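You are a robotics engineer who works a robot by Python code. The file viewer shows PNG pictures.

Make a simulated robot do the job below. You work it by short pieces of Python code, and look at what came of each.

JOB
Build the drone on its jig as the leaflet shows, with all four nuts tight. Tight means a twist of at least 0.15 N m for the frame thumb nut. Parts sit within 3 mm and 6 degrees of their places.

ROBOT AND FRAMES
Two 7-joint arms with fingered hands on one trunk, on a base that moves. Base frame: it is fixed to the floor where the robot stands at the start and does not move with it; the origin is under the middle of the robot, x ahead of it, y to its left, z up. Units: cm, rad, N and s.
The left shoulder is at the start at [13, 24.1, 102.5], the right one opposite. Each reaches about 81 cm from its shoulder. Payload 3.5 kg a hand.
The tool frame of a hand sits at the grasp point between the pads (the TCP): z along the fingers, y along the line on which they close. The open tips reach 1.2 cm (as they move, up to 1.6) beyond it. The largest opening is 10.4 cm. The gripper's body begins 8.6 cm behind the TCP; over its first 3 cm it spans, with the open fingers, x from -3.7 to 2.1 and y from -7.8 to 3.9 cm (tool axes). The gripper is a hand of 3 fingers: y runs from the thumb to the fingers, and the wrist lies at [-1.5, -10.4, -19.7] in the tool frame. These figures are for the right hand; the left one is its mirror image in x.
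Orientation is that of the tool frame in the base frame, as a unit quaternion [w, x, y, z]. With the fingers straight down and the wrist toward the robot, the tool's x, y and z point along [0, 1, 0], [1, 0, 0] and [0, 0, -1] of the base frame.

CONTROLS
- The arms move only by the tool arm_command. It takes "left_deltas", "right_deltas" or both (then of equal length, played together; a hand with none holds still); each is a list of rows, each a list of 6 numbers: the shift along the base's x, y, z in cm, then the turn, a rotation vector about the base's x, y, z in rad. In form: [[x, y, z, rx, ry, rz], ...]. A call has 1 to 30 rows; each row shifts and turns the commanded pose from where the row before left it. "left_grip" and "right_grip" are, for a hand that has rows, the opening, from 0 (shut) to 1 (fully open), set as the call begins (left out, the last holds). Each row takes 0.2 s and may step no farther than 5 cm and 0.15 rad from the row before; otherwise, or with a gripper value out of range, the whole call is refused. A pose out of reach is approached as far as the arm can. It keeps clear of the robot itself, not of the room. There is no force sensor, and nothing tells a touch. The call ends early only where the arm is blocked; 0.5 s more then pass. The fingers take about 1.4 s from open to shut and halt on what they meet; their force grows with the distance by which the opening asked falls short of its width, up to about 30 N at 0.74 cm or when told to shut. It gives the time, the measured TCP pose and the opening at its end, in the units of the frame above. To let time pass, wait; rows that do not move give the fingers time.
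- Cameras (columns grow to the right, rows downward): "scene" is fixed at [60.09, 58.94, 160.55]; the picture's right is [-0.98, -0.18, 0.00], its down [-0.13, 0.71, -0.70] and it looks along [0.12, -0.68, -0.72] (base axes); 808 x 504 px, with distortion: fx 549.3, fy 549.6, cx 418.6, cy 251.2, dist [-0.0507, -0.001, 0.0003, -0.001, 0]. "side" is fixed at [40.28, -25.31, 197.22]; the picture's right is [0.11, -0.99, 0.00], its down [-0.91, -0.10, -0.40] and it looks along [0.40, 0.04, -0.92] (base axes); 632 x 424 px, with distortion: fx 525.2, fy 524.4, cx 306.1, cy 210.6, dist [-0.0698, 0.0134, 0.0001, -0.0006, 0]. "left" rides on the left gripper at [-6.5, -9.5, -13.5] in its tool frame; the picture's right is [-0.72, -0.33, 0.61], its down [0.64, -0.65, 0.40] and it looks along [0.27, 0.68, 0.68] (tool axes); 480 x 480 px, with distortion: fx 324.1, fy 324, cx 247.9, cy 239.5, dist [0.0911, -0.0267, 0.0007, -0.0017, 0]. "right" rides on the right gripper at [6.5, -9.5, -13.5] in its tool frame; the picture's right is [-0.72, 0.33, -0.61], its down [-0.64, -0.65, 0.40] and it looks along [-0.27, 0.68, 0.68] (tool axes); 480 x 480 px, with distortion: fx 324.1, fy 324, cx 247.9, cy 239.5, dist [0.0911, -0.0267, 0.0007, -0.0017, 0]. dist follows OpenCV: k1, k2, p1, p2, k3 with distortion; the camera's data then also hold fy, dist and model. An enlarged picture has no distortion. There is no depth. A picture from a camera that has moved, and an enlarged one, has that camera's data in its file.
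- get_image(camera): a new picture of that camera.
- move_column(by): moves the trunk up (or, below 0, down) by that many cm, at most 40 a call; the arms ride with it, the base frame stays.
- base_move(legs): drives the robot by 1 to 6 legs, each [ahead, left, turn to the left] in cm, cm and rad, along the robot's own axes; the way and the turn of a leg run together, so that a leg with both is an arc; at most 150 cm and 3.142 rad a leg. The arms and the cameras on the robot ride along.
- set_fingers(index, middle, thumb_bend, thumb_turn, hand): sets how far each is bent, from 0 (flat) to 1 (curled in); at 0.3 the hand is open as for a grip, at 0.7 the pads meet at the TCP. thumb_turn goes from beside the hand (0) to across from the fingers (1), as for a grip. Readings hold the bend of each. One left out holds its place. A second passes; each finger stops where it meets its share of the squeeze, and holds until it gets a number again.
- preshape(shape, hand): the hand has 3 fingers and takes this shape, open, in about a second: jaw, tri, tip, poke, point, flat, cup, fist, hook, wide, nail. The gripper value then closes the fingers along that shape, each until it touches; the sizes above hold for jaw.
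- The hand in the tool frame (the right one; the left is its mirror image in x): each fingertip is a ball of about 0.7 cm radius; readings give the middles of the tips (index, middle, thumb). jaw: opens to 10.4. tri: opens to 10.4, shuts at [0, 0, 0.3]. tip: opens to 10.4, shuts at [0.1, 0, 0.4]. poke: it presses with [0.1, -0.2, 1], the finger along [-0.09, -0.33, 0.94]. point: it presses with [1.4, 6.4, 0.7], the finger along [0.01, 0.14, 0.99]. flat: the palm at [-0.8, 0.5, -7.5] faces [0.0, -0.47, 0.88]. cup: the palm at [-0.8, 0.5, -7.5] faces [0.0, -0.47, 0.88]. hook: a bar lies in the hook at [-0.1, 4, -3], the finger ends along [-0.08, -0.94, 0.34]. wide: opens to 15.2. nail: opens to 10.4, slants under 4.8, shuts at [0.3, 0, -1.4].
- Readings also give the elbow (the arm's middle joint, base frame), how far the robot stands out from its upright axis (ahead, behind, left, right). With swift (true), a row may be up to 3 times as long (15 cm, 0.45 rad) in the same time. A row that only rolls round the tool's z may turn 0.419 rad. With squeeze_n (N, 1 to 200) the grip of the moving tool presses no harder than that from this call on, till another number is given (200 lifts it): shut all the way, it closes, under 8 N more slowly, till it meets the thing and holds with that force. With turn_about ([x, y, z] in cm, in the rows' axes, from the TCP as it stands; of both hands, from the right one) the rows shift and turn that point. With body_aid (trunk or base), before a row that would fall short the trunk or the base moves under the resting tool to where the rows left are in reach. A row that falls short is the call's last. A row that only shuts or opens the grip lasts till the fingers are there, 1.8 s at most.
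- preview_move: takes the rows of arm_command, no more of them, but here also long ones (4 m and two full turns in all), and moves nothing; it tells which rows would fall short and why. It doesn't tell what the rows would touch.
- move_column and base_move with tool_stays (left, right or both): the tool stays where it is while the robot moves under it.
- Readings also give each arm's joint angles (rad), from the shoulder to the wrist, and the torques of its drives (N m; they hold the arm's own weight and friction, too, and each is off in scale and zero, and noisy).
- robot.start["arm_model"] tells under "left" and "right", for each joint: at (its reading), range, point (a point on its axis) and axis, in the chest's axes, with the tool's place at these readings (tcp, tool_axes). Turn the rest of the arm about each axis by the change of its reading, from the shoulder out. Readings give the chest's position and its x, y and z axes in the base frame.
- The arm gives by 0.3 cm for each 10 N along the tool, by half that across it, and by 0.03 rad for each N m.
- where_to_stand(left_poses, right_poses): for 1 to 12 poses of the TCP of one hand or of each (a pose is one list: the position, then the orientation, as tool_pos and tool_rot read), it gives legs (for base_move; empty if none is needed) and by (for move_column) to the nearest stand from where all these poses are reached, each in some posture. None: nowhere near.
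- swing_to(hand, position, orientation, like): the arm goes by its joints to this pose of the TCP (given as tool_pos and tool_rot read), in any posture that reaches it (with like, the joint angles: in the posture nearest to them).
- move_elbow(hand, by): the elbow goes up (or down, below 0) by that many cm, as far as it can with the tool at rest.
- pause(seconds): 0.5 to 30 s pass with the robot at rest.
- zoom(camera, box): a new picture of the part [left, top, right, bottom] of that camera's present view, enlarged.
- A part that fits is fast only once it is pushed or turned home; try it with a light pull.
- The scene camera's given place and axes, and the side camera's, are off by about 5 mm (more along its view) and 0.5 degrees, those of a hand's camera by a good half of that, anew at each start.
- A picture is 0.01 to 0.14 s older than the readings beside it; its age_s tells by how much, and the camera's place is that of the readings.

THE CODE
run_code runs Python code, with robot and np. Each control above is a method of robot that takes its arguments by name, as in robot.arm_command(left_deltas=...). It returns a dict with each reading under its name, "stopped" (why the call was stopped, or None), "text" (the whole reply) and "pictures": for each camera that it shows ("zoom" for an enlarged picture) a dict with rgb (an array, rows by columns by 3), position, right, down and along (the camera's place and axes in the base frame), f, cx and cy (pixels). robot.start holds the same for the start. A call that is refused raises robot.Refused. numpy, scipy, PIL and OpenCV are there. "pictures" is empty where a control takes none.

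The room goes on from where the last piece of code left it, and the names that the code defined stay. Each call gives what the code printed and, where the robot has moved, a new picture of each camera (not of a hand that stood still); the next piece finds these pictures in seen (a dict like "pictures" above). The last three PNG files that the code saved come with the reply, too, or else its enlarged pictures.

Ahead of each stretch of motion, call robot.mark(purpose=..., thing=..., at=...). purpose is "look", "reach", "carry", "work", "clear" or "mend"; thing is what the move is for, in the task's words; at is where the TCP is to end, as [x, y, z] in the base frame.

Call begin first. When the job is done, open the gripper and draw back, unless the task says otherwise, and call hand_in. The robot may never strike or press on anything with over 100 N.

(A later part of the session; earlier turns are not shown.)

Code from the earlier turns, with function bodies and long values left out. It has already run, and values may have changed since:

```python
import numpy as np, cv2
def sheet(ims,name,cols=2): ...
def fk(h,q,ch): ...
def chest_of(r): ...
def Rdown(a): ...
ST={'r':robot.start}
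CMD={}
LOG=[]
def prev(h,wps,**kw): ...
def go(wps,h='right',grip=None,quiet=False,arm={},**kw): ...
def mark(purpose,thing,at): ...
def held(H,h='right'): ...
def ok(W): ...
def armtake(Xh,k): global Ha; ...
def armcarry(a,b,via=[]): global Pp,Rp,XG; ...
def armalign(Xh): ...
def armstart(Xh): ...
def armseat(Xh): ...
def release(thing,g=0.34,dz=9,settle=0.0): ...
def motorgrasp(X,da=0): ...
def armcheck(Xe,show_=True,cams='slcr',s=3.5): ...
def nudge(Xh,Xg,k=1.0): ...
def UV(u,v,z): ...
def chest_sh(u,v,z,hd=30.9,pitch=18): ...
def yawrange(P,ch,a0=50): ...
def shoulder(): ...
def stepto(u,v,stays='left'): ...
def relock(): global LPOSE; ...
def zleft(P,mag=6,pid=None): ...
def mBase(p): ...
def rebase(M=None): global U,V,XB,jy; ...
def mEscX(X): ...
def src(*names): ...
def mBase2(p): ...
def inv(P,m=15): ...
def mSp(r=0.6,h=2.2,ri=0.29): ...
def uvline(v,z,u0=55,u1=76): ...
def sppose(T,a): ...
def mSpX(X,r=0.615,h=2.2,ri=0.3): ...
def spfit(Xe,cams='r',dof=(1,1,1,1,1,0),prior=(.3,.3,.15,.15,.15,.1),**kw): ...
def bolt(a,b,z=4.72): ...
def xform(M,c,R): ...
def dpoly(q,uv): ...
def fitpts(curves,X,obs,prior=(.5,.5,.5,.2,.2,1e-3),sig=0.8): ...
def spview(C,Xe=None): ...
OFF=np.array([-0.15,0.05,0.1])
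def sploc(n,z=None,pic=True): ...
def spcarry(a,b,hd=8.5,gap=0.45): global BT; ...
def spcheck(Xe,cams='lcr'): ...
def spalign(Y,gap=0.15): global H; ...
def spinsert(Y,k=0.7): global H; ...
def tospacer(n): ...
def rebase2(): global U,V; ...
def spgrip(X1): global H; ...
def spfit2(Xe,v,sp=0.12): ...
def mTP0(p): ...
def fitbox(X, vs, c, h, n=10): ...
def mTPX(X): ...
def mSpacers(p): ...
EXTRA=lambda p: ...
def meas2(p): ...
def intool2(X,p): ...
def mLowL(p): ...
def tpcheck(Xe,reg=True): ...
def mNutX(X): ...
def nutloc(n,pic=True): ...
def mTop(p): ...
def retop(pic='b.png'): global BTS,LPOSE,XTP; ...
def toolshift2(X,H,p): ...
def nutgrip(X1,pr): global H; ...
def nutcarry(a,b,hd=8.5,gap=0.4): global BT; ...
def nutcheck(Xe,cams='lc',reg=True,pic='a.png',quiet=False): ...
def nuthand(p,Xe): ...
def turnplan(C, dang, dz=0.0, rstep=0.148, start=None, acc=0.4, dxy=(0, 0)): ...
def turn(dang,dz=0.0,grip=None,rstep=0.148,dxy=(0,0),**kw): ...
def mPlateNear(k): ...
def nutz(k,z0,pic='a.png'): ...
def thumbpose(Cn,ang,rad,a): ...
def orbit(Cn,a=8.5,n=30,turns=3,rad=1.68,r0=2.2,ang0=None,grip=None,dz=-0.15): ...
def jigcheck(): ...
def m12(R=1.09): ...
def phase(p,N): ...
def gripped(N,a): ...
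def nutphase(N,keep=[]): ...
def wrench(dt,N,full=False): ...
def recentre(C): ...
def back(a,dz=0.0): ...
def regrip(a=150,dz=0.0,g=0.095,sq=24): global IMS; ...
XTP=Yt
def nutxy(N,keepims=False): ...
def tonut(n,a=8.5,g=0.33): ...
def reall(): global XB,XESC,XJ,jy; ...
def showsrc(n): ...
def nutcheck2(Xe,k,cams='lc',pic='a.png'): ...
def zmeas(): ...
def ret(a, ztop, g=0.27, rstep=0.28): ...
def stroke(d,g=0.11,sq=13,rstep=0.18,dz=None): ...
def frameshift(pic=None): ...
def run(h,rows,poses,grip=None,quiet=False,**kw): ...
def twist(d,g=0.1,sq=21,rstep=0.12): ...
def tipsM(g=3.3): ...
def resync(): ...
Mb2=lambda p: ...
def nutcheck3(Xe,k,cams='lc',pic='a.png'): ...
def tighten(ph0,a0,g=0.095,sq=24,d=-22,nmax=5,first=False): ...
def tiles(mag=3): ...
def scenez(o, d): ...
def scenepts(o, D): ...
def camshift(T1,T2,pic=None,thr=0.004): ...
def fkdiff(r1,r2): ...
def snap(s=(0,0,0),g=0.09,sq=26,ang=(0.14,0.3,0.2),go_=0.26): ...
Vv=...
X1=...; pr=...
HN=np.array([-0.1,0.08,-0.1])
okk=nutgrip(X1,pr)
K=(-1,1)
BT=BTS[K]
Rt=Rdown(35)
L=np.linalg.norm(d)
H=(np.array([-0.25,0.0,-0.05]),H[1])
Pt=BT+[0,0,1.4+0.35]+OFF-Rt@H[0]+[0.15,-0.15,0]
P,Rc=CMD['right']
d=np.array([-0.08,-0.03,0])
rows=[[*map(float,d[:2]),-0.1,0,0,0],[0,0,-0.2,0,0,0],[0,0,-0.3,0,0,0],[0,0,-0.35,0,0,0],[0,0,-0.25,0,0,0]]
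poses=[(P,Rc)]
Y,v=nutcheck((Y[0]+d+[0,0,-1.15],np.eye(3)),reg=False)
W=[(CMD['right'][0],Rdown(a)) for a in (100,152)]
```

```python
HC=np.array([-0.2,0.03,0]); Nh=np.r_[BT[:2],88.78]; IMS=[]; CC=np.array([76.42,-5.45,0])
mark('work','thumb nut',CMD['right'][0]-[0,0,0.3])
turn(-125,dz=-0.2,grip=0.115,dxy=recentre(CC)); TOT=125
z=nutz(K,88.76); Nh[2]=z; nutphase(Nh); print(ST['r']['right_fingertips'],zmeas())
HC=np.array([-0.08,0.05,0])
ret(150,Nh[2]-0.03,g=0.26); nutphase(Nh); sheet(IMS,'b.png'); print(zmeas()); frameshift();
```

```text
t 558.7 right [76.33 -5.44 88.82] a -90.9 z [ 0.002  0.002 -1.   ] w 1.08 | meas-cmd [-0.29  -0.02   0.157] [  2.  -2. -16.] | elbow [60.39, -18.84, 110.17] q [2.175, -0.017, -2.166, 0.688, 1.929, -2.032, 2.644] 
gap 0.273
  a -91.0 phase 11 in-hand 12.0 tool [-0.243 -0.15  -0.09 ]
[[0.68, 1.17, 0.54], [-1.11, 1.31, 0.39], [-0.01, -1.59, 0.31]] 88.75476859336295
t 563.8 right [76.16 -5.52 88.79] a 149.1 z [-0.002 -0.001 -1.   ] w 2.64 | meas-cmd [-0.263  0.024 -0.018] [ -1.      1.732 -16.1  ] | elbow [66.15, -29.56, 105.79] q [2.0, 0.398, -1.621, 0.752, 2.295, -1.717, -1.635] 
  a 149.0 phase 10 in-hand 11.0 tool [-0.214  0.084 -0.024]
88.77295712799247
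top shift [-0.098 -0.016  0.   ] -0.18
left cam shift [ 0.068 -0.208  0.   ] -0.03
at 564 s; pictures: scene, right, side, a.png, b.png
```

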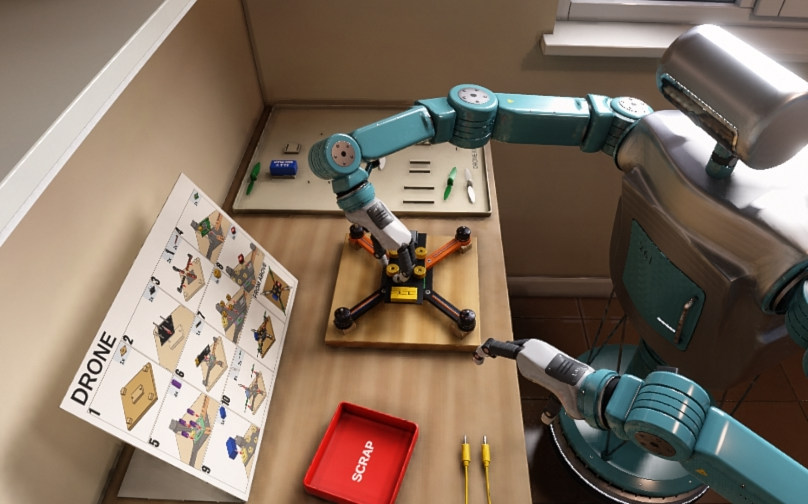

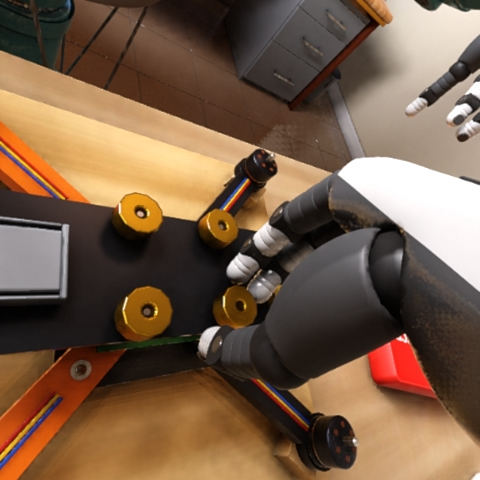

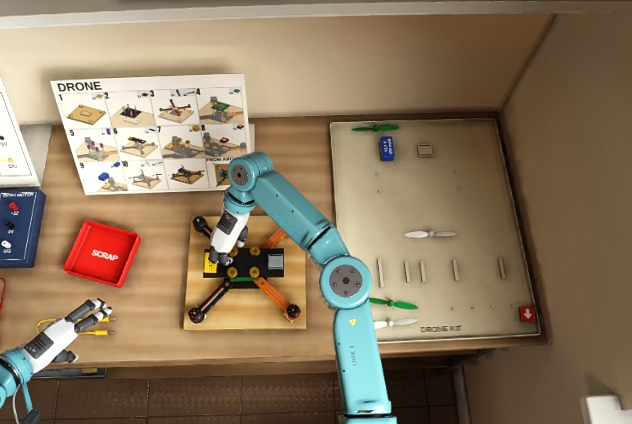

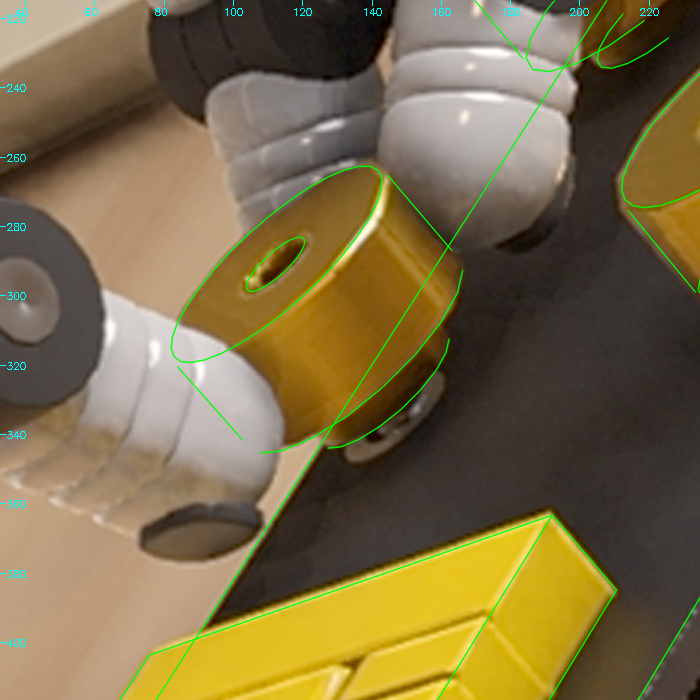

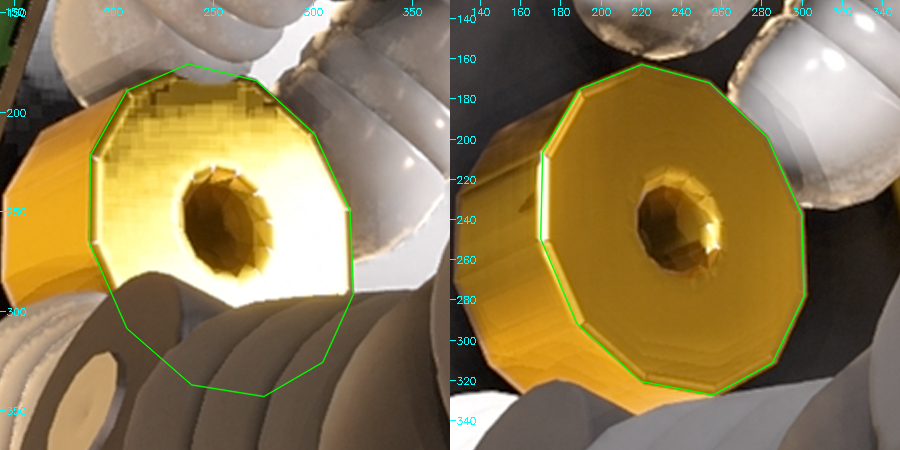

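```python
CC=np.array([76.42,-5.33,0]); IMS=[]
for i in range(4):
    if i and not ret(150,Nh[2]-0.03,g=0.26): break
    if not stroke(-240,g=0.12,sq=9): break
    TOT+=240
    z=nutz(K,Nh[2]-0.05); Nh[2]=z; nutphase(Nh); print(TOT,ST['r']['right_fingertips'],zmeas())
    if z-1.4-XTP[0][2]<0.03: break
sheet(IMS,'b.png',4); frameshift();
```

```text
t 569.6 right [76.31 -5.18 88.76] a -91.0 z [ 0.     0.002 -1.   ] w 1.63 | meas-cmd [-0.19   0.1    0.002] [  2.   0. -18.] | elbow [59.94, -18.71, 110.53] q [2.196, -0.035, -2.238, 0.686, 2.002, -2.005, 2.637] 
gap 0.222
  a -91.1 phase 14 in-hand 15.1 tool [-0.119  0.017 -0.079]
365 [[0.65, 1.49, 0.29], [-1.09, 1.39, 0.35], [-0.07, -1.53, 0.34]] 88.70461747409814
t 574.5 right [76.32 -5.43 88.88] a 148.8 z [-0.007  0.008 -1.   ] w 2.61 | meas-cmd [-0.103 -0.006 -0.022] [  7.661   6.733 -20.566] | elbow [66.39, -29.52, 106.35] q [2.002, 0.403, -1.621, 0.761, 2.306, -1.71, -1.63] 
t 581.1 right [76.38 -5.18 88.89] a -91.1 z [ 0. -0. -1.] w 1.71 | meas-cmd [-0.12   0.1    0.038] [  0.      0.    -19.999] | elbow [60.1, -18.48, 110.39] q [2.22, -0.038, -2.257, 0.691, 2.026, -2.011, 2.635] 
gap 0.160
  a -91.3 phase 15 in-hand 16.3 tool [-0.152  0.047  0.152]
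605 [[0.53, 1.5, 0.28], [-1.14, 1.35, 0.28], [-0.06, -1.56, 0.34]] 88.8539511119611
t 586.0 right [76.21 -5.5  88.81] a 148.8 z [-0.006 -0.001 -1.   ] w 2.68 | meas-cmd [-0.213 -0.076  0.025] [ -1.268   6.197 -20.566] | elbow [66.32, -29.29, 106.19] q [2.007, 0.396, -1.632, 0.752, 2.311, -1.716, -1.63] 
t 592.4 right [76.4  -5.26 88.74] a -91.7 z [-0.004  0.002 -1.   ] w 1.64 | meas-cmd [-0.1    0.02   0.005] [  2.      4.    -29.998] | elbow [60.52, -18.65, 110.06] q [2.166, -0.03, -2.178, 0.661, 1.944, -2.033, 2.648] 
gap 0.108
  a -91.8 phase 16 in-hand 17.8 tool [-0.131  0.106  0.048]
845 [[0.61, 1.49, 0.39], [-1.12, 1.42, 0.3], [0.04, -1.47, 0.3]] 88.70092119353038
t 597.2 right [76.11 -5.25 88.86] a 148.7 z [-0.006  0.01  -1.   ] w 2.58 | meas-cmd [-0.313  0.174  0.092] [ 10.39    5.999 -23.29 ] | elbow [66.34, -29.2, 105.93] q [1.988, 0.403, -1.588, 0.766, 2.281, -1.714, -1.616] 
t 603.7 right [76.47 -5.37 88.7 ] a -91.9 z [ 0.     0.002 -1.   ] w 1.44 | meas-cmd [-0.03  -0.09  -0.018] [  2.      0.    -33.997] | elbow [60.59, -18.53, 110.15] q [2.178, -0.033, -2.204, 0.668, 1.97, -2.026, 2.649] 
gap 0.069
  a -92.2 phase 7 in-hand 9.2 tool [-0.119 -0.023  0.039]
1085 [[0.59, 1.45, 0.35], [-1.11, 1.38, 0.37], [0.02, -1.48, 0.26]] 88.65716588970764
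top shift [-0.087 -0.02   0.   ] -0.37
left cam shift [ 0.016 -0.169  0.   ] -0.29
at 604 s; pictures: scene, right, side, a.png, b.png
```

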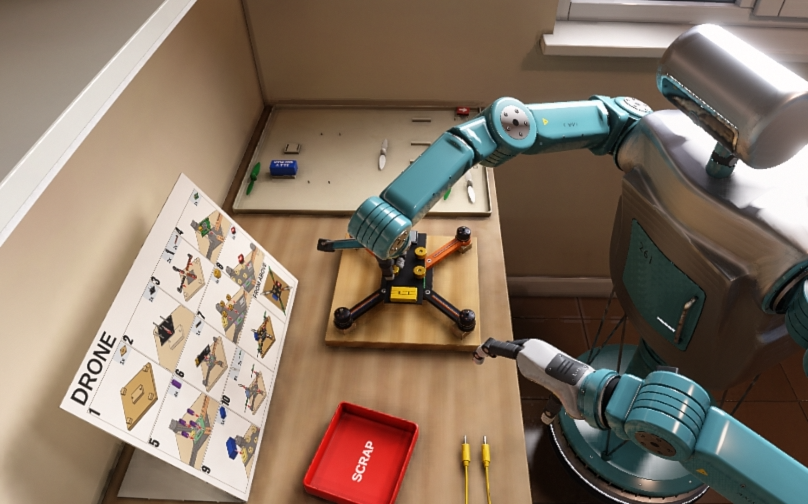

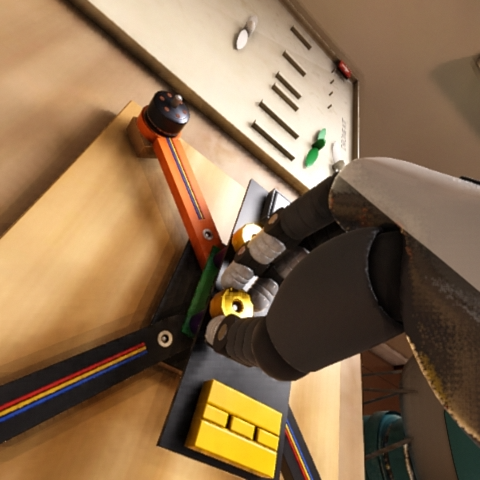

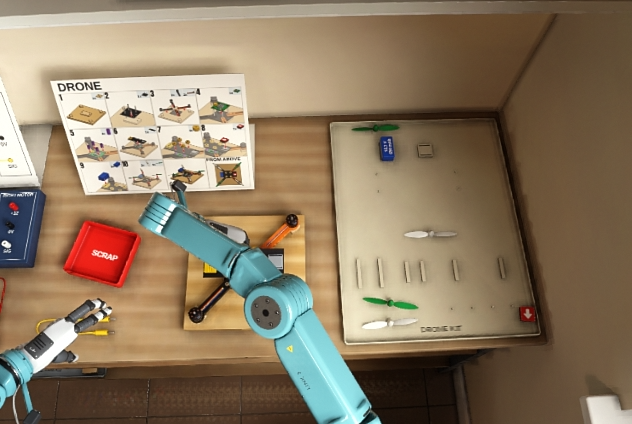

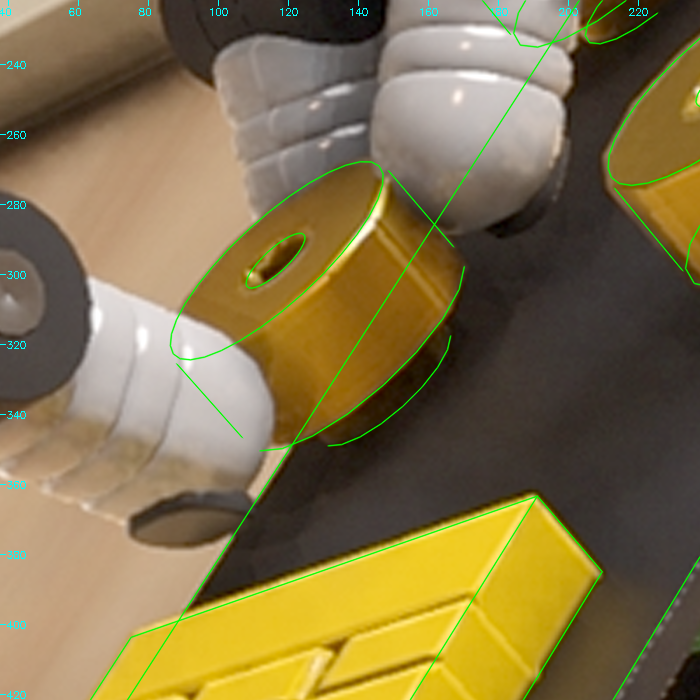

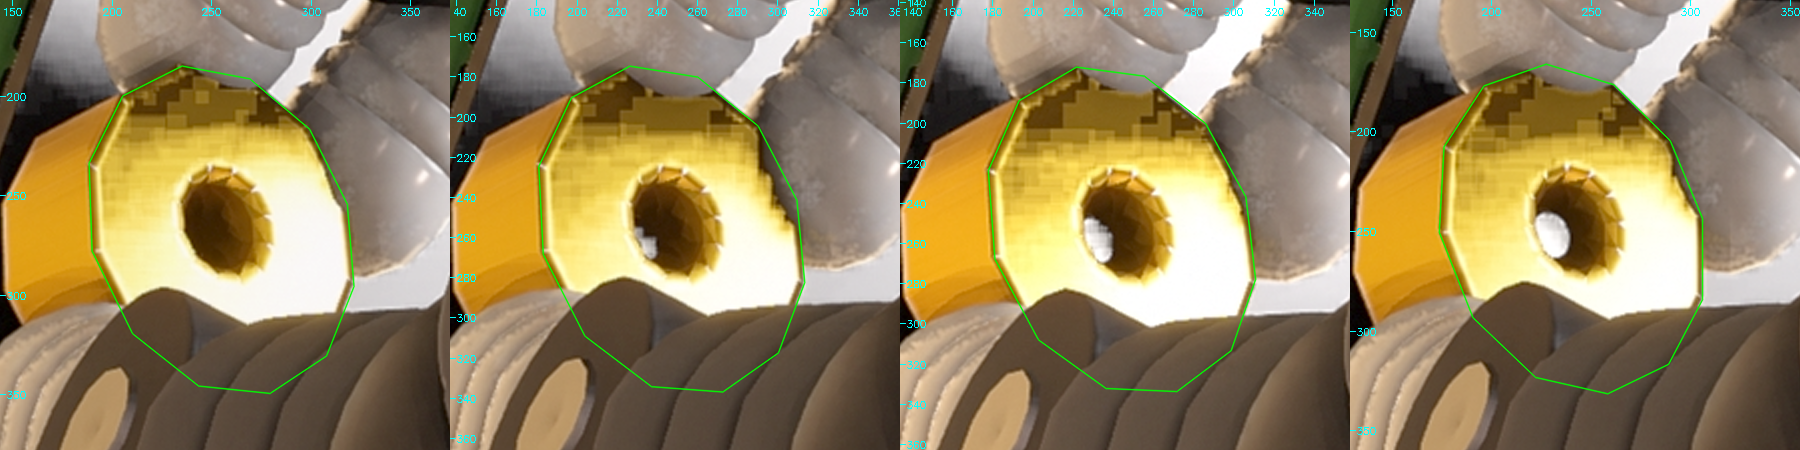

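```python
IMS=[]
ret(150,Nh[2]-0.08,g=0.26); stroke(-240,g=0.12,sq=9); TOT+=240
z=nutz(K,Nh[2]-0.05); Nh[2]=z; nutphase(Nh); print(TOT,ST['r']['right_fingertips'],zmeas())
HC=np.array([0.0,0.05,0]); Nh[2]=88.5
ret(140,88.42,g=0.26); ph0,a0=nutphase(Nh); print(zmeas()); sheet(IMS,'b.png',3)
```

```text
t 609.0 right [76.16 -5.33 88.85] a 148.4 z [-0.002 -0.001 -1.   ] w 2.66 | meas-cmd [-0.263  0.094  0.143] [ -1.      1.732 -27.756] | elbow [66.32, -29.53, 105.74] q [1.995, 0.401, -1.592, 0.764, 2.276, -1.716, -1.611] 
t 615.5 right [76.44 -5.22 88.68] a -91.8 z [ 0.002  0.004 -1.   ] w 1.78 | meas-cmd [-0.06   0.06   0.023] [  4.     -2.    -31.997] | elbow [60.61, -18.64, 110.5] q [2.208, -0.03, -2.224, 0.689, 1.998, -2.021, 2.655] 
gap 0.012
  a -92.0 phase 11 in-hand 13.0 tool [-0.123  0.042  0.107]
1325 [[0.64, 1.38, 0.36], [-1.19, 1.42, 0.27], [0.05, -1.41, 0.31]] 88.6531439726881
t 620.4 right [76.34 -5.36 88.59] a 138.2 z [-0.003  0.001 -1.   ] w 2.73 | meas-cmd [-0.118  0.002  0.016] [  0.967   2.658 -32.155] | elbow [67.08, -32.16, 106.06] q [2.023, 0.496, -1.649, 0.92, 2.321, -1.553, -1.436] 
  a 138.2 phase 13 in-hand 24.8 tool [-0.074 -0.002  0.123]
88.60657571793945
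at 620 s; pictures: scene, right, side, a.png, b.png
```

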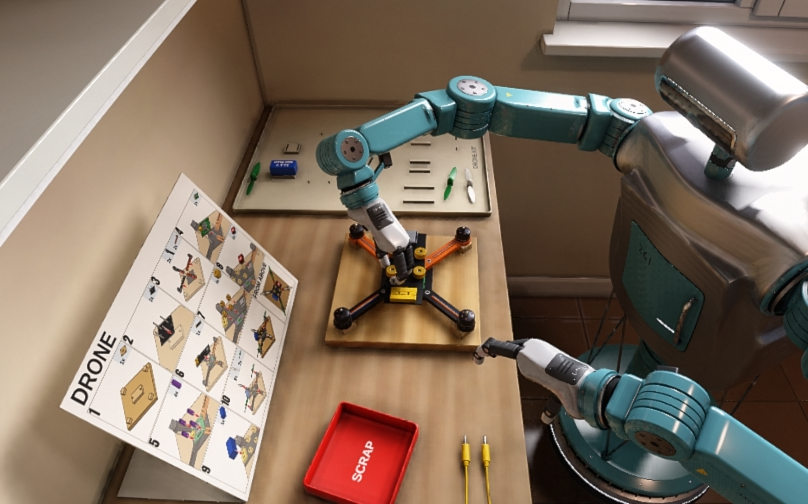

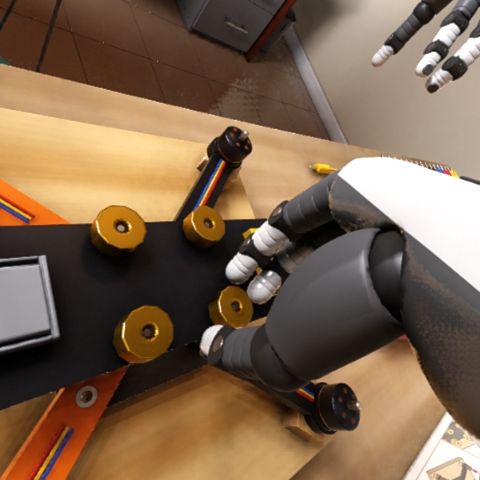

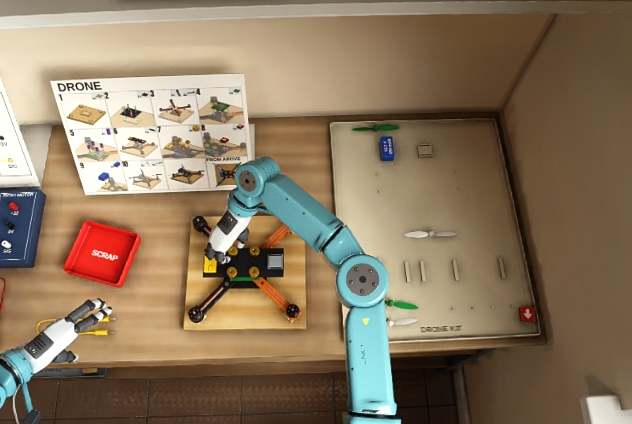

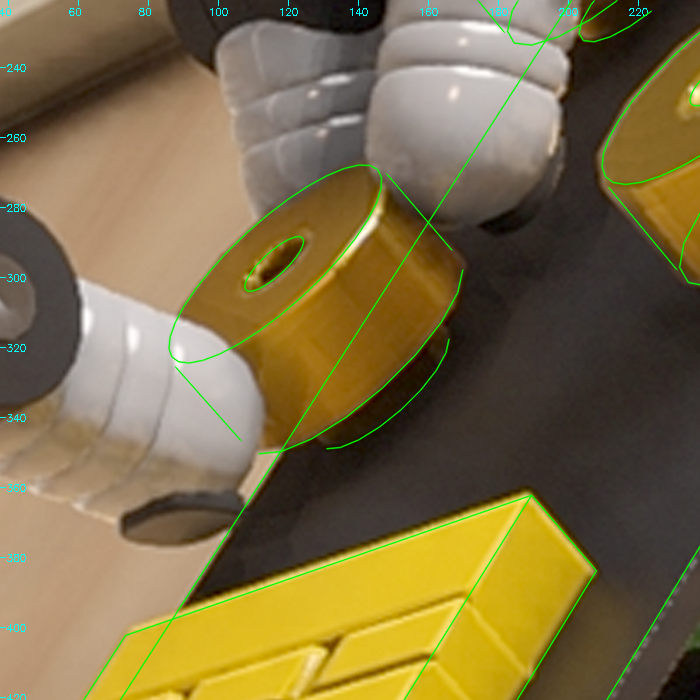

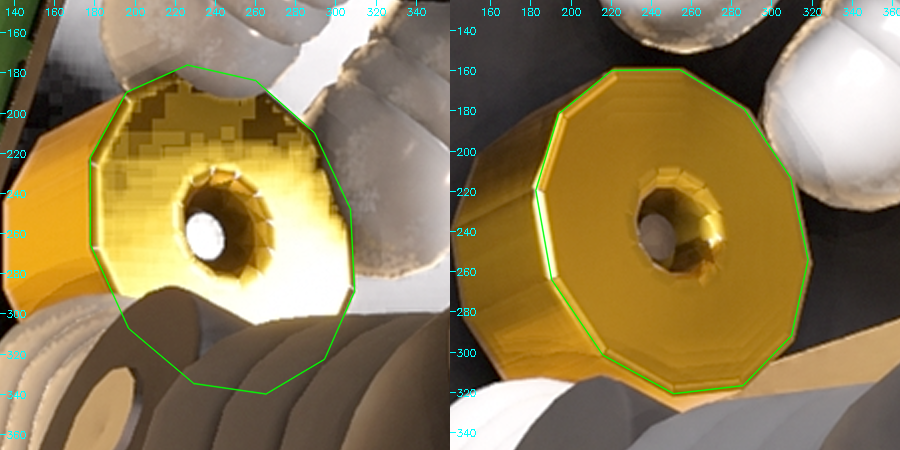

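```python
P,Rc=CMD['right']; CC=P+Rc@np.array([-0.05,0.03,0]); 
stroke(-100,g=0.105,sq=16,dz=-0.04,rstep=0.2); TOT+=100
ph1,a1=nutphase(Nh); print('lag',((ph1-a1)-(ph0-a0))%30,ST['r']['right_fingertips'],ST['r']['right_joint torques']); sheet(IMS,'b.png',3); z=nutz(K,88.5)
```

```text
t 624.0 right [76.24 -5.34 88.7 ] a 38.3 z [ 0.002  0.004 -1.   ] w 1.45 | meas-cmd [-0.189 -0.003  0.166] [  3.625  -1.69  -29.587] | elbow [64.36, -40.08, 114.81] q [2.431, 0.689, -2.129, 1.833, 1.342, -0.923, 1.117] 
  a 38.2 phase 11 in-hand 2.8 tool [0.086 0.044 0.089]
lag 8.010554363455299 [[0.7, 1.47, 0.34], [-1.15, 1.13, 0.36], [-0.14, -1.55, 0.18]] [13.07, -2.01, 5.7, -2.02, -0.37, 0.39, 0.16]
gap -0.007
at 624 s; pictures: scene, right, side, b.png, a.png
```

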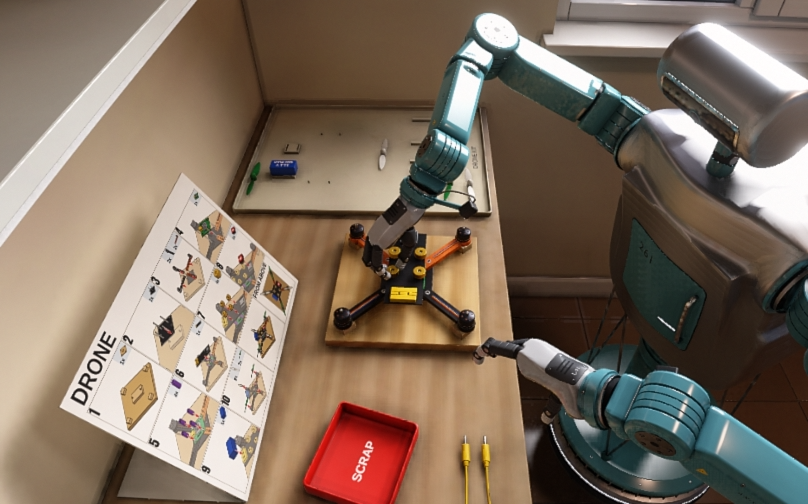

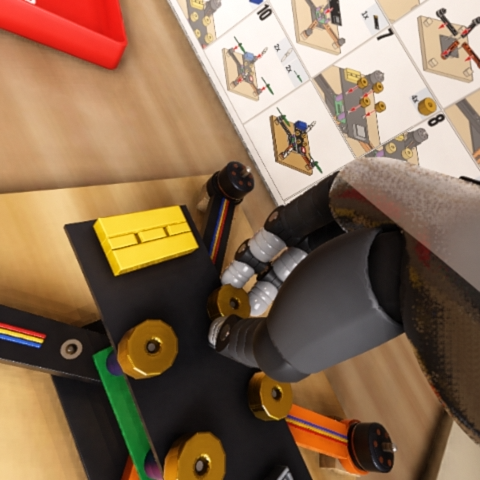

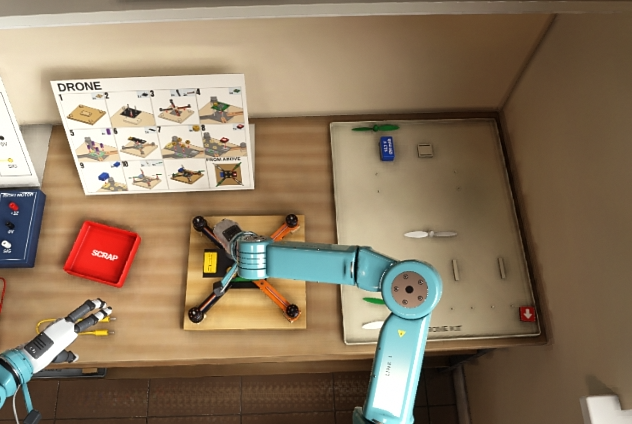

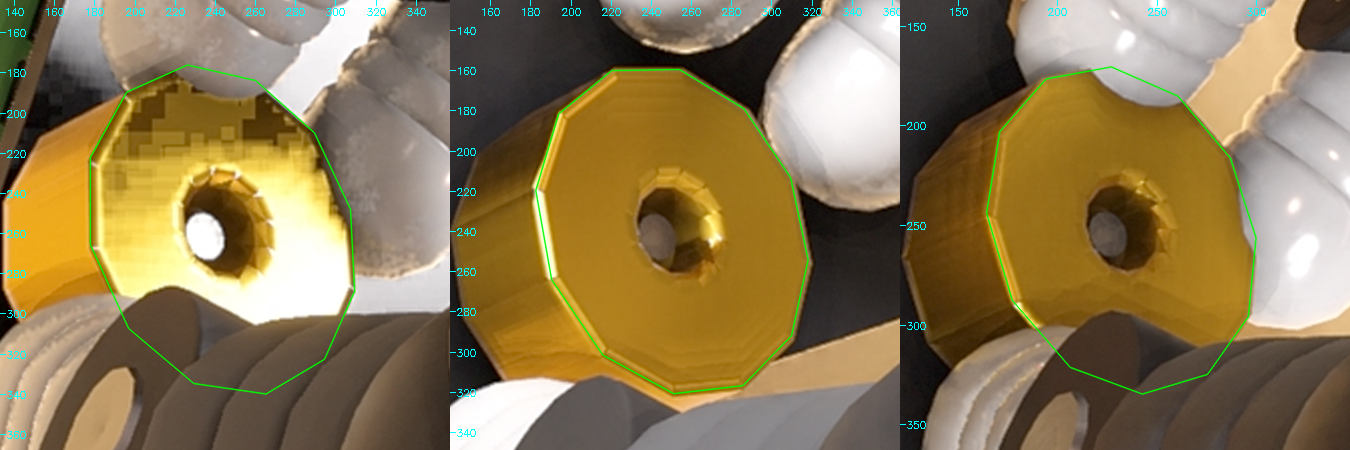

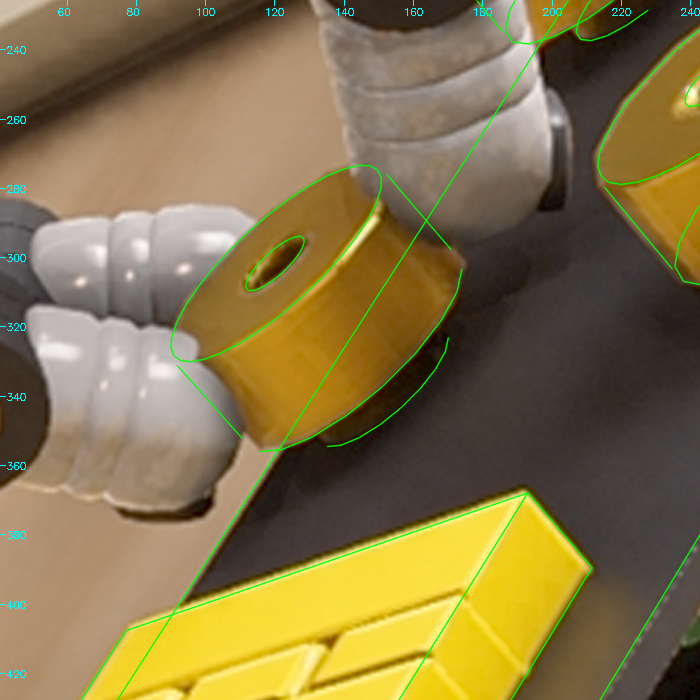

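```python
P,Rc=CMD['right']; IMS=IMS[-1:]
ph2,a2=snap(s=Rc@np.array([0.08,0,0])-[0,0,0.06]); sheet(IMS,'b.png',3); frameshift();
```

```text
t 625.8 right [76.14 -5.33 88.55] a 1.6 z [ 0.    -0.003 -1.   ] w 1.47 | meas-cmd [-0.226 -0.084  0.076] [ -2.827  -0.082 -29.845] | elbow [63.89, -33.73, 116.46] q [2.45, 0.469, -2.145, 1.761, 1.361, -1.297, 1.784] 
   tips [[0.59, 1.37, 0.33], [-1.13, 1.22, 0.35], [0.07, -1.52, 0.27]] [12.06, -0.58, 4.62, -2.49, -0.24, 0.06, 0.18]
  a 1.6 phase 12 in-hand 10.4 tool [-0.059  0.021  0.03 ]
t 627.3 right [76.26 -5.11 88.51] a 1.5 z [ 0.001 -0.004 -1.   ] w 2.87 | meas-cmd [-0.106  0.136  0.036] [ -4.2    -1.537 -32.673] | elbow [64.03, -33.59, 116.47] q [2.449, 0.468, -2.147, 1.761, 1.361, -1.299, 1.785] 
  tips [[0.56, 2.03, 0.38], [-1.13, 2.05, 0.3], [-0.03, -2.2, 0.31]] [0.6, 0.6, 0.59, 1.0]
hand moved [-0.006 -0.006 -0.114] cm turned [-6.993 -1.694 -7.979] mrad  sd [0.036 0.067 0.036] n 30166 median px 0.15
  a 1.3 phase 13 in-hand 11.7 tool [-0.035 -0.019 -0.126]
top shift [-0.088  0.098  0.   ] -0.47
left cam shift [-0.032 -0.008  0.   ] -0.25
at 627 s; pictures: scene, right, side, b.png
```

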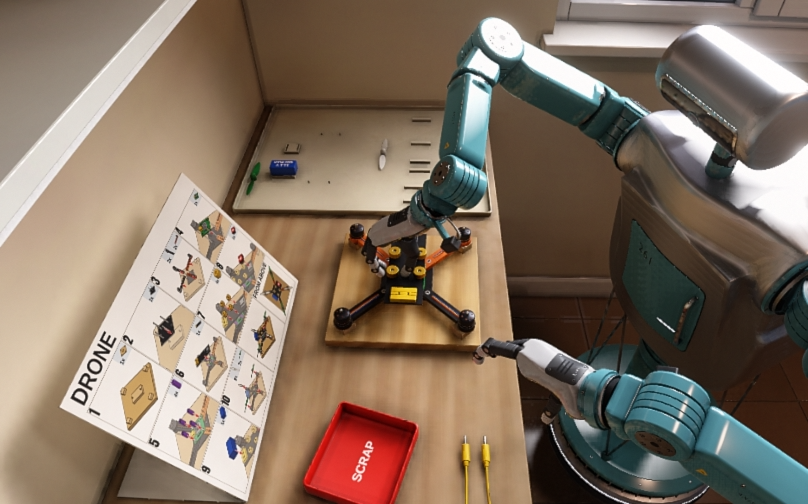

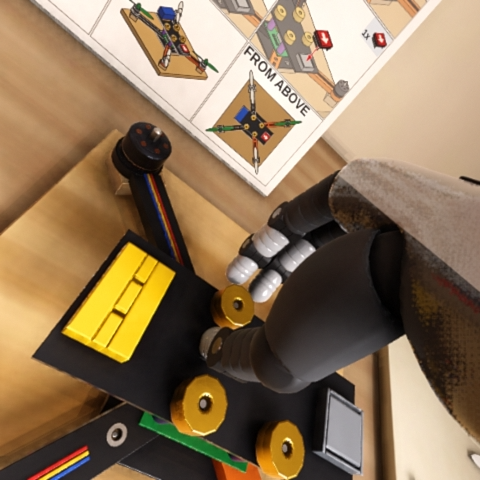

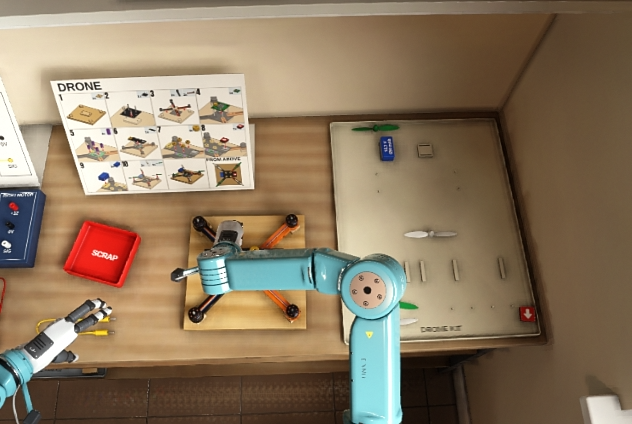

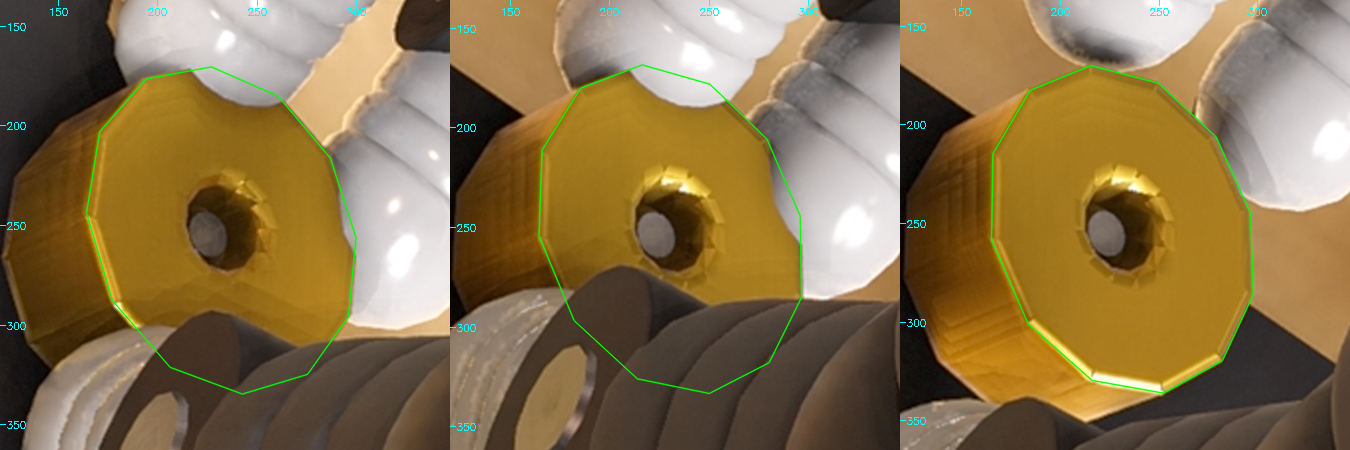

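```python
IMS=IMS[-1:]
ph3,a3=snap(ang=(0.16,0.29)); sheet(IMS,'b.png',3); frameshift();
```

```text
t 629.6 right [76.2  -5.07 88.48] a -24.3 z [ 0.002  0.001 -1.   ] w 1.61 | meas-cmd [-0.17   0.154  0.006] [  1.112  -1.663 -32.887] | elbow [62.91, -28.81, 116.36] q [2.414, 0.309, -2.152, 1.576, 1.522, -1.518, 2.1] 
   tips [[0.7, 1.31, 0.29], [-1.06, 1.41, 0.3], [-0.37, -1.43, 0.26]] [13.06, 0.47, 4.24, -2.2, 0.11, -0.89, -0.02]
  a -24.4 phase 4 in-hand 28.4 tool [-0.183  0.065 -0.165]
t 631.1 right [76.21 -5.32 88.48] a -24.2 z [ 0.003 -0.001 -1.   ] w 2.57 | meas-cmd [-0.16  -0.096  0.006] [ -0.551  -2.776 -30.121] | elbow [63.14, -28.79, 116.4] q [2.416, 0.311, -2.15, 1.58, 1.52, -1.518, 2.098] 
  tips [[0.62, 2.03, 0.4], [-1.11, 2.01, 0.4], [-0.12, -2.13, 0.34]] [0.6, 0.6, 0.6, 1.0]
hand moved [-0.094 -0.048  0.011] cm turned [-0.346  0.69   1.294] mrad  sd [0.034 0.039 0.036] n 20861 median px 0.12
  a -24.2 phase 1 in-hand 25.2 tool [-0.109  0.149 -0.122]
top shift [-0.017  0.02   0.   ] -0.4
left cam shift [ 0.03  -0.121  0.   ] -0.56
at 631 s; pictures: scene, right, side, b.png
```

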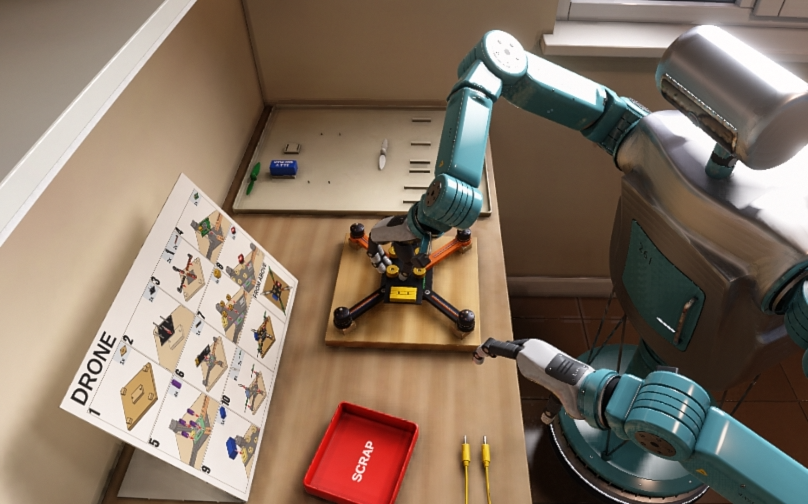

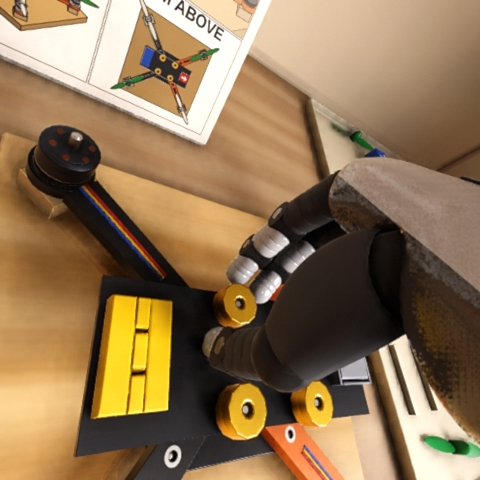

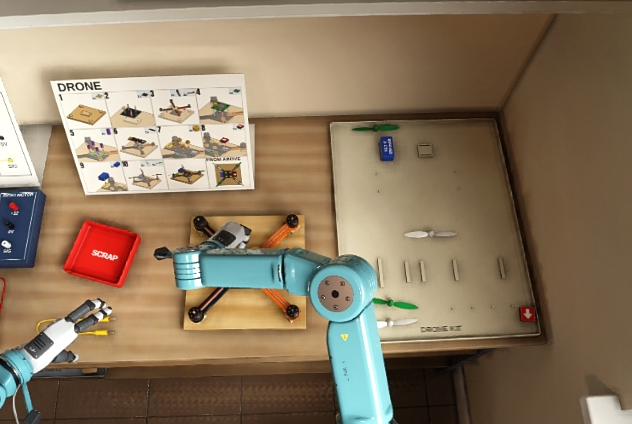

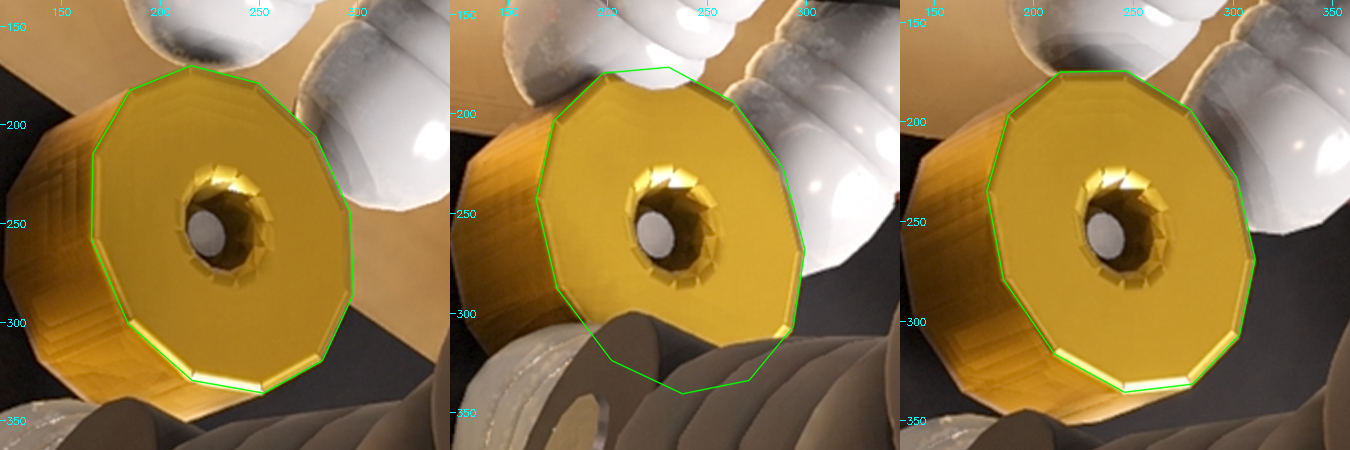

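```python
def wrench(r1,r2,ch=None):
    ch=ch or chest_of(ST['r']); q=np.array(r1['right_joint angles']); p,R,pts,axs=fk('right',q,ch)
    Jm=np.r_[np.cross(axs,(p-pts)/100).T,axs.T]; dt=np.array(r1['right_joint torques'])-np.array(r2['right_joint torques'])
    sg=np.array([.5,.5,.4,.3,.12,.12,.05]); A=-Jm.T/sg[:,None]; b=dt/sg; Pm=np.diag(1/np.array([20,20,20,.1,.1,.5])**2); Hh=A.T@A+Pm; w=np.linalg.solve(Hh,A.T@b)
    print('t %.1f'%r1['time_s'],'force on hand (tool)',(R.T@w[:3]).round(1),'Tz %.2f +- %.2f'%(w[5],np.sqrt(np.linalg.inv(Hh)[5,5])),'res',(b-A@w).round(1),'dtau',dt,'tips',r1['right_fingertips'])
    return Jm
for i in range(len(LOG)-1):
    r1,r2=LOG[i],LOG[i+1]
    if 'right_joint torques' not in r1 or 'right_joint torques' not in r2: continue
    if r1['time_s']>290 and r1['right_width']<1.9 and r2['right_width']>2.1 and np.abs(np.array(r1['right_joint angles'])-r2['right_joint angles']).max()<0.03: Jm=wrench(r1,r2)
print(Jm.round(3))
```

```text
t 296.1 force on hand (tool) [ 8.2  1.1 -3.3] Tz 0.02 +- 0.08 res [ 0.3  0.1 -0.1  1.9 -0.5  0.   0.4] dtau [-2.61 -1.2  -0.04  2.56  1.71 -0.59 -0.26] tips [[0.58, 1.06, 0.29], [-1.21, 1.28, 0.4], [0.27, -1.42, 0.22]]
t 311.3 force on hand (tool) [0.5 0.5 0.2] Tz -0.02 +- 0.08 res [ 0.5  0.6 -0.2  0.7  0.1  0.2  0.1] dtau [ 0.32  0.06  0.13  0.34  0.14  0.05 -0.03] tips [[0.58, 1.47, 0.37], [-1.02, 1.44, 0.29], [0.01, -1.44, 0.14]]
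t 325.3 force on hand (tool) [ 1.   0.6 -1. ] Tz 0.06 +- 0.08 res [-0.5 -0.1  0.5 -0.1 -0.2 -0.2  0. ] dtau [-0.82 -0.33  0.27  0.29  0.3   0.    0.  ] tips [[0.52, 1.4, 0.32], [-1.2, 1.27, 0.41], [0.01, -1.46, 0.18]]
t 335.8 force on hand (tool) [ 4.5 -0.8  1.1] Tz -0.00 +- 0.08 res [-0.2  1.3  0.2  0.2  0.   0.3  0. ] dtau [ 0.36  2.2  -0.89 -0.91 -0.32 -0.9  -0.12] tips [[0.63, 0.79, 0.27], [-1.08, 1.27, 0.46], [-0.13, -1.36, 0.31]]
t 340.1 force on hand (tool) [2.1 7.4 1.2] Tz 0.06 +- 0.08 res [-0.2 -0.6  0.   0.2 -0.2 -0.3  0.1] dtau [-0.48 -2.19  1.46  2.05  1.31  0.25 -0.1 ] tips [[0.25, 0.6, 0.12], [-1.12, 0.71, 0.2], [0.71, 0.26, -0.37]]
t 344.9 force on hand (tool) [ 4.7  3.8 -0.5] Tz 0.13 +- 0.08 res [ 0.  -0.3 -0.1  1.1 -0.5 -0.1  0.3] dtau [-1.04 -1.11  0.3   1.78  1.22 -0.27 -0.08] tips [[0.64, 1.43, 0.37], [-1.15, 1.41, 0.4], [-0.24, -1.43, 0.2]]
t 432.8 force on hand (tool) [7.  1.4 0.7] Tz -0.01 +- 0.08 res [-0.2  0.9  0.1 -1.1  1.   0.5 -0.3] dtau [ 0.1   2.54 -1.86 -1.45 -0.16 -1.42 -0.25] tips [[0.52, 0.96, 0.31], [-1.09, 1.34, 0.36], [0.91, -0.71, -0.02]]
t 531.2 force on hand (tool) [0.5 0.5 5.1] Tz 0.07 +- 0.08 res [ 0.4  0.5 -0.4 -0.1  0.2  0.3 -0. ] dtau [ 2.31  0.53  1.33 -0.68 -0.35 -0.03  0.09] tips [[0.6, 1.5, 0.34], [-1.06, 1.25, 0.27], [0.46, -1.4, 0.19]]
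t 536.9 force on hand (tool) [3.7 0.9 2.7] Tz 0.07 +- 0.08 res [ 0.2 -0.7 -0.1 -0.  -0.  -0.2  0. ] dtau [ 1.13  0.72 -0.1  -0.83 -0.3  -0.8  -0.07] tips [[0.75, 1.14, 0.36], [-1.0, 1.49, 0.48], [0.1, -1.44, 0.22]]
t 541.3 force on hand (tool) [ 4.6 -1.1  2.1] Tz 0.14 +- 0.08 res [ 0.1  0.4 -0.1  0.9 -0.4  0.   0.2] dtau [ 0.75  1.52 -0.95 -0.18 -0.05 -1.16  0.01] tips [[0.74, 1.42, 0.4], [-1.12, 1.45, 0.28], [-0.31, -1.3, 0.27]]
t 625.8 force on hand (tool) [-1.1 -0.2 -2.3] Tz 0.19 +- 0.08 res [-0.2 -0.4  0.1 -0.5  0.2 -0.1 -0.1] dtau [-1.13 -0.39 -0.37 -0.01  0.25  0.11  0.16] tips [[0.59, 1.37, 0.33], [-1.13, 1.22, 0.35], [0.07, -1.52, 0.27]]
t 629.6 force on hand (tool) [3.4 1.3 0.2] Tz 0.14 +- 0.08 res [-0.8 -1.1  0.4 -0.7 -0.1 -0.5 -0. ] dtau [-0.8  -0.34 -0.26  0.45  0.58 -0.68 -0.04] tips [[0.7, 1.31, 0.29], [-1.06, 1.41, 0.3], [-0.37, -1.43, 0.26]]
[[ 0.123  0.231 -0.173 -0.276 -0.195 -0.02   0.025]
 [ 0.073 -0.274  0.313 -0.037 -0.032  0.217  0.027]
 [ 0.495  0.034  0.206 -0.16  -0.096 -0.042  0.009]
 [ 0.511  0.437  0.861 -0.509  0.016  0.835  0.55 ]
 [-0.86   0.26   0.158  0.306  0.938  0.178 -0.248]
 [ 0.    -0.861  0.484  0.805 -0.346  0.521 -0.797]]
at 631 s; pictures: none, as the robot has not moved
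```

```python
def snap2(s=(0,0,0),g=0.07,sq=30,ang=(0.15,0.31,0.2)):
    r=snap(s,g,sq,ang); wrench(LOG[-2],LOG[-1]); return r
IMS=IMS[-1:]; P,Rc=CMD['right']
ph4,a4=snap2(s=Rc@np.array([-0.08,0.08,0])+[0,0,0.04]); sheet(IMS,'b.png',3); frameshift();
```

```text
t 632.8 right [76.4  -5.18 88.47] a -62.1 z [ 0.     0.006 -1.   ] w 1.35 | meas-cmd [-0.035  0.124 -0.044] [  6.316  -0.394 -31.883] | elbow [61.94, -23.13, 113.62] q [2.307, 0.122, -2.155, 1.15, 1.78, -1.81, 2.445] 
   tips [[0.77, 1.3, 0.36], [-1.05, 1.48, 0.24], [-0.44, -1.34, 0.14]] [14.94, 1.1, 3.33, -2.48, 0.08, -1.42, -0.01]
  a -62.3 phase 19 in-hand 21.3 tool [-0.226  0.115 -0.116]
t 634.1 right [76.25 -5.16 88.61] a -62.1 z [-0.     0.002 -1.   ] w 2.93 | meas-cmd [-0.185  0.144  0.096] [  1.932   0.513 -32.365] | elbow [61.96, -23.02, 113.71] q [2.311, 0.122, -2.155, 1.154, 1.78, -1.815, 2.442] 
  tips [[0.6, 2.1, 0.4], [-1.15, 2.27, 0.29], [0.03, -2.16, 0.22]] [0.59, 0.59, 0.59, 1.0]
hand moved [-0.182 -0.034  0.206] cm turned [-3.714 -0.44   1.648] mrad  sd [0.043 0.039 0.043] n 18837 median px 0.2
  a -62.2 phase 18 in-hand 20.2 tool [-0.06   0.166  0.126]
t 632.8 force on hand (tool) [4.  0.6 3.8] Tz 0.10 +- 0.08 res [-0.4 -0.7  0.2 -0.  -0.3 -0.3  0.1] dtau [ 1.13 -0.69  0.76  0.26  0.42 -0.83 -0.02] tips [[0.77, 1.3, 0.36], [-1.05, 1.48, 0.24], [-0.44, -1.34, 0.14]]
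top shift [0.002 0.004 0.   ] -0.53
left cam shift [ 0.049 -0.164  0.   ] -0.88
at 634 s; pictures: scene, right, side, b.png
```

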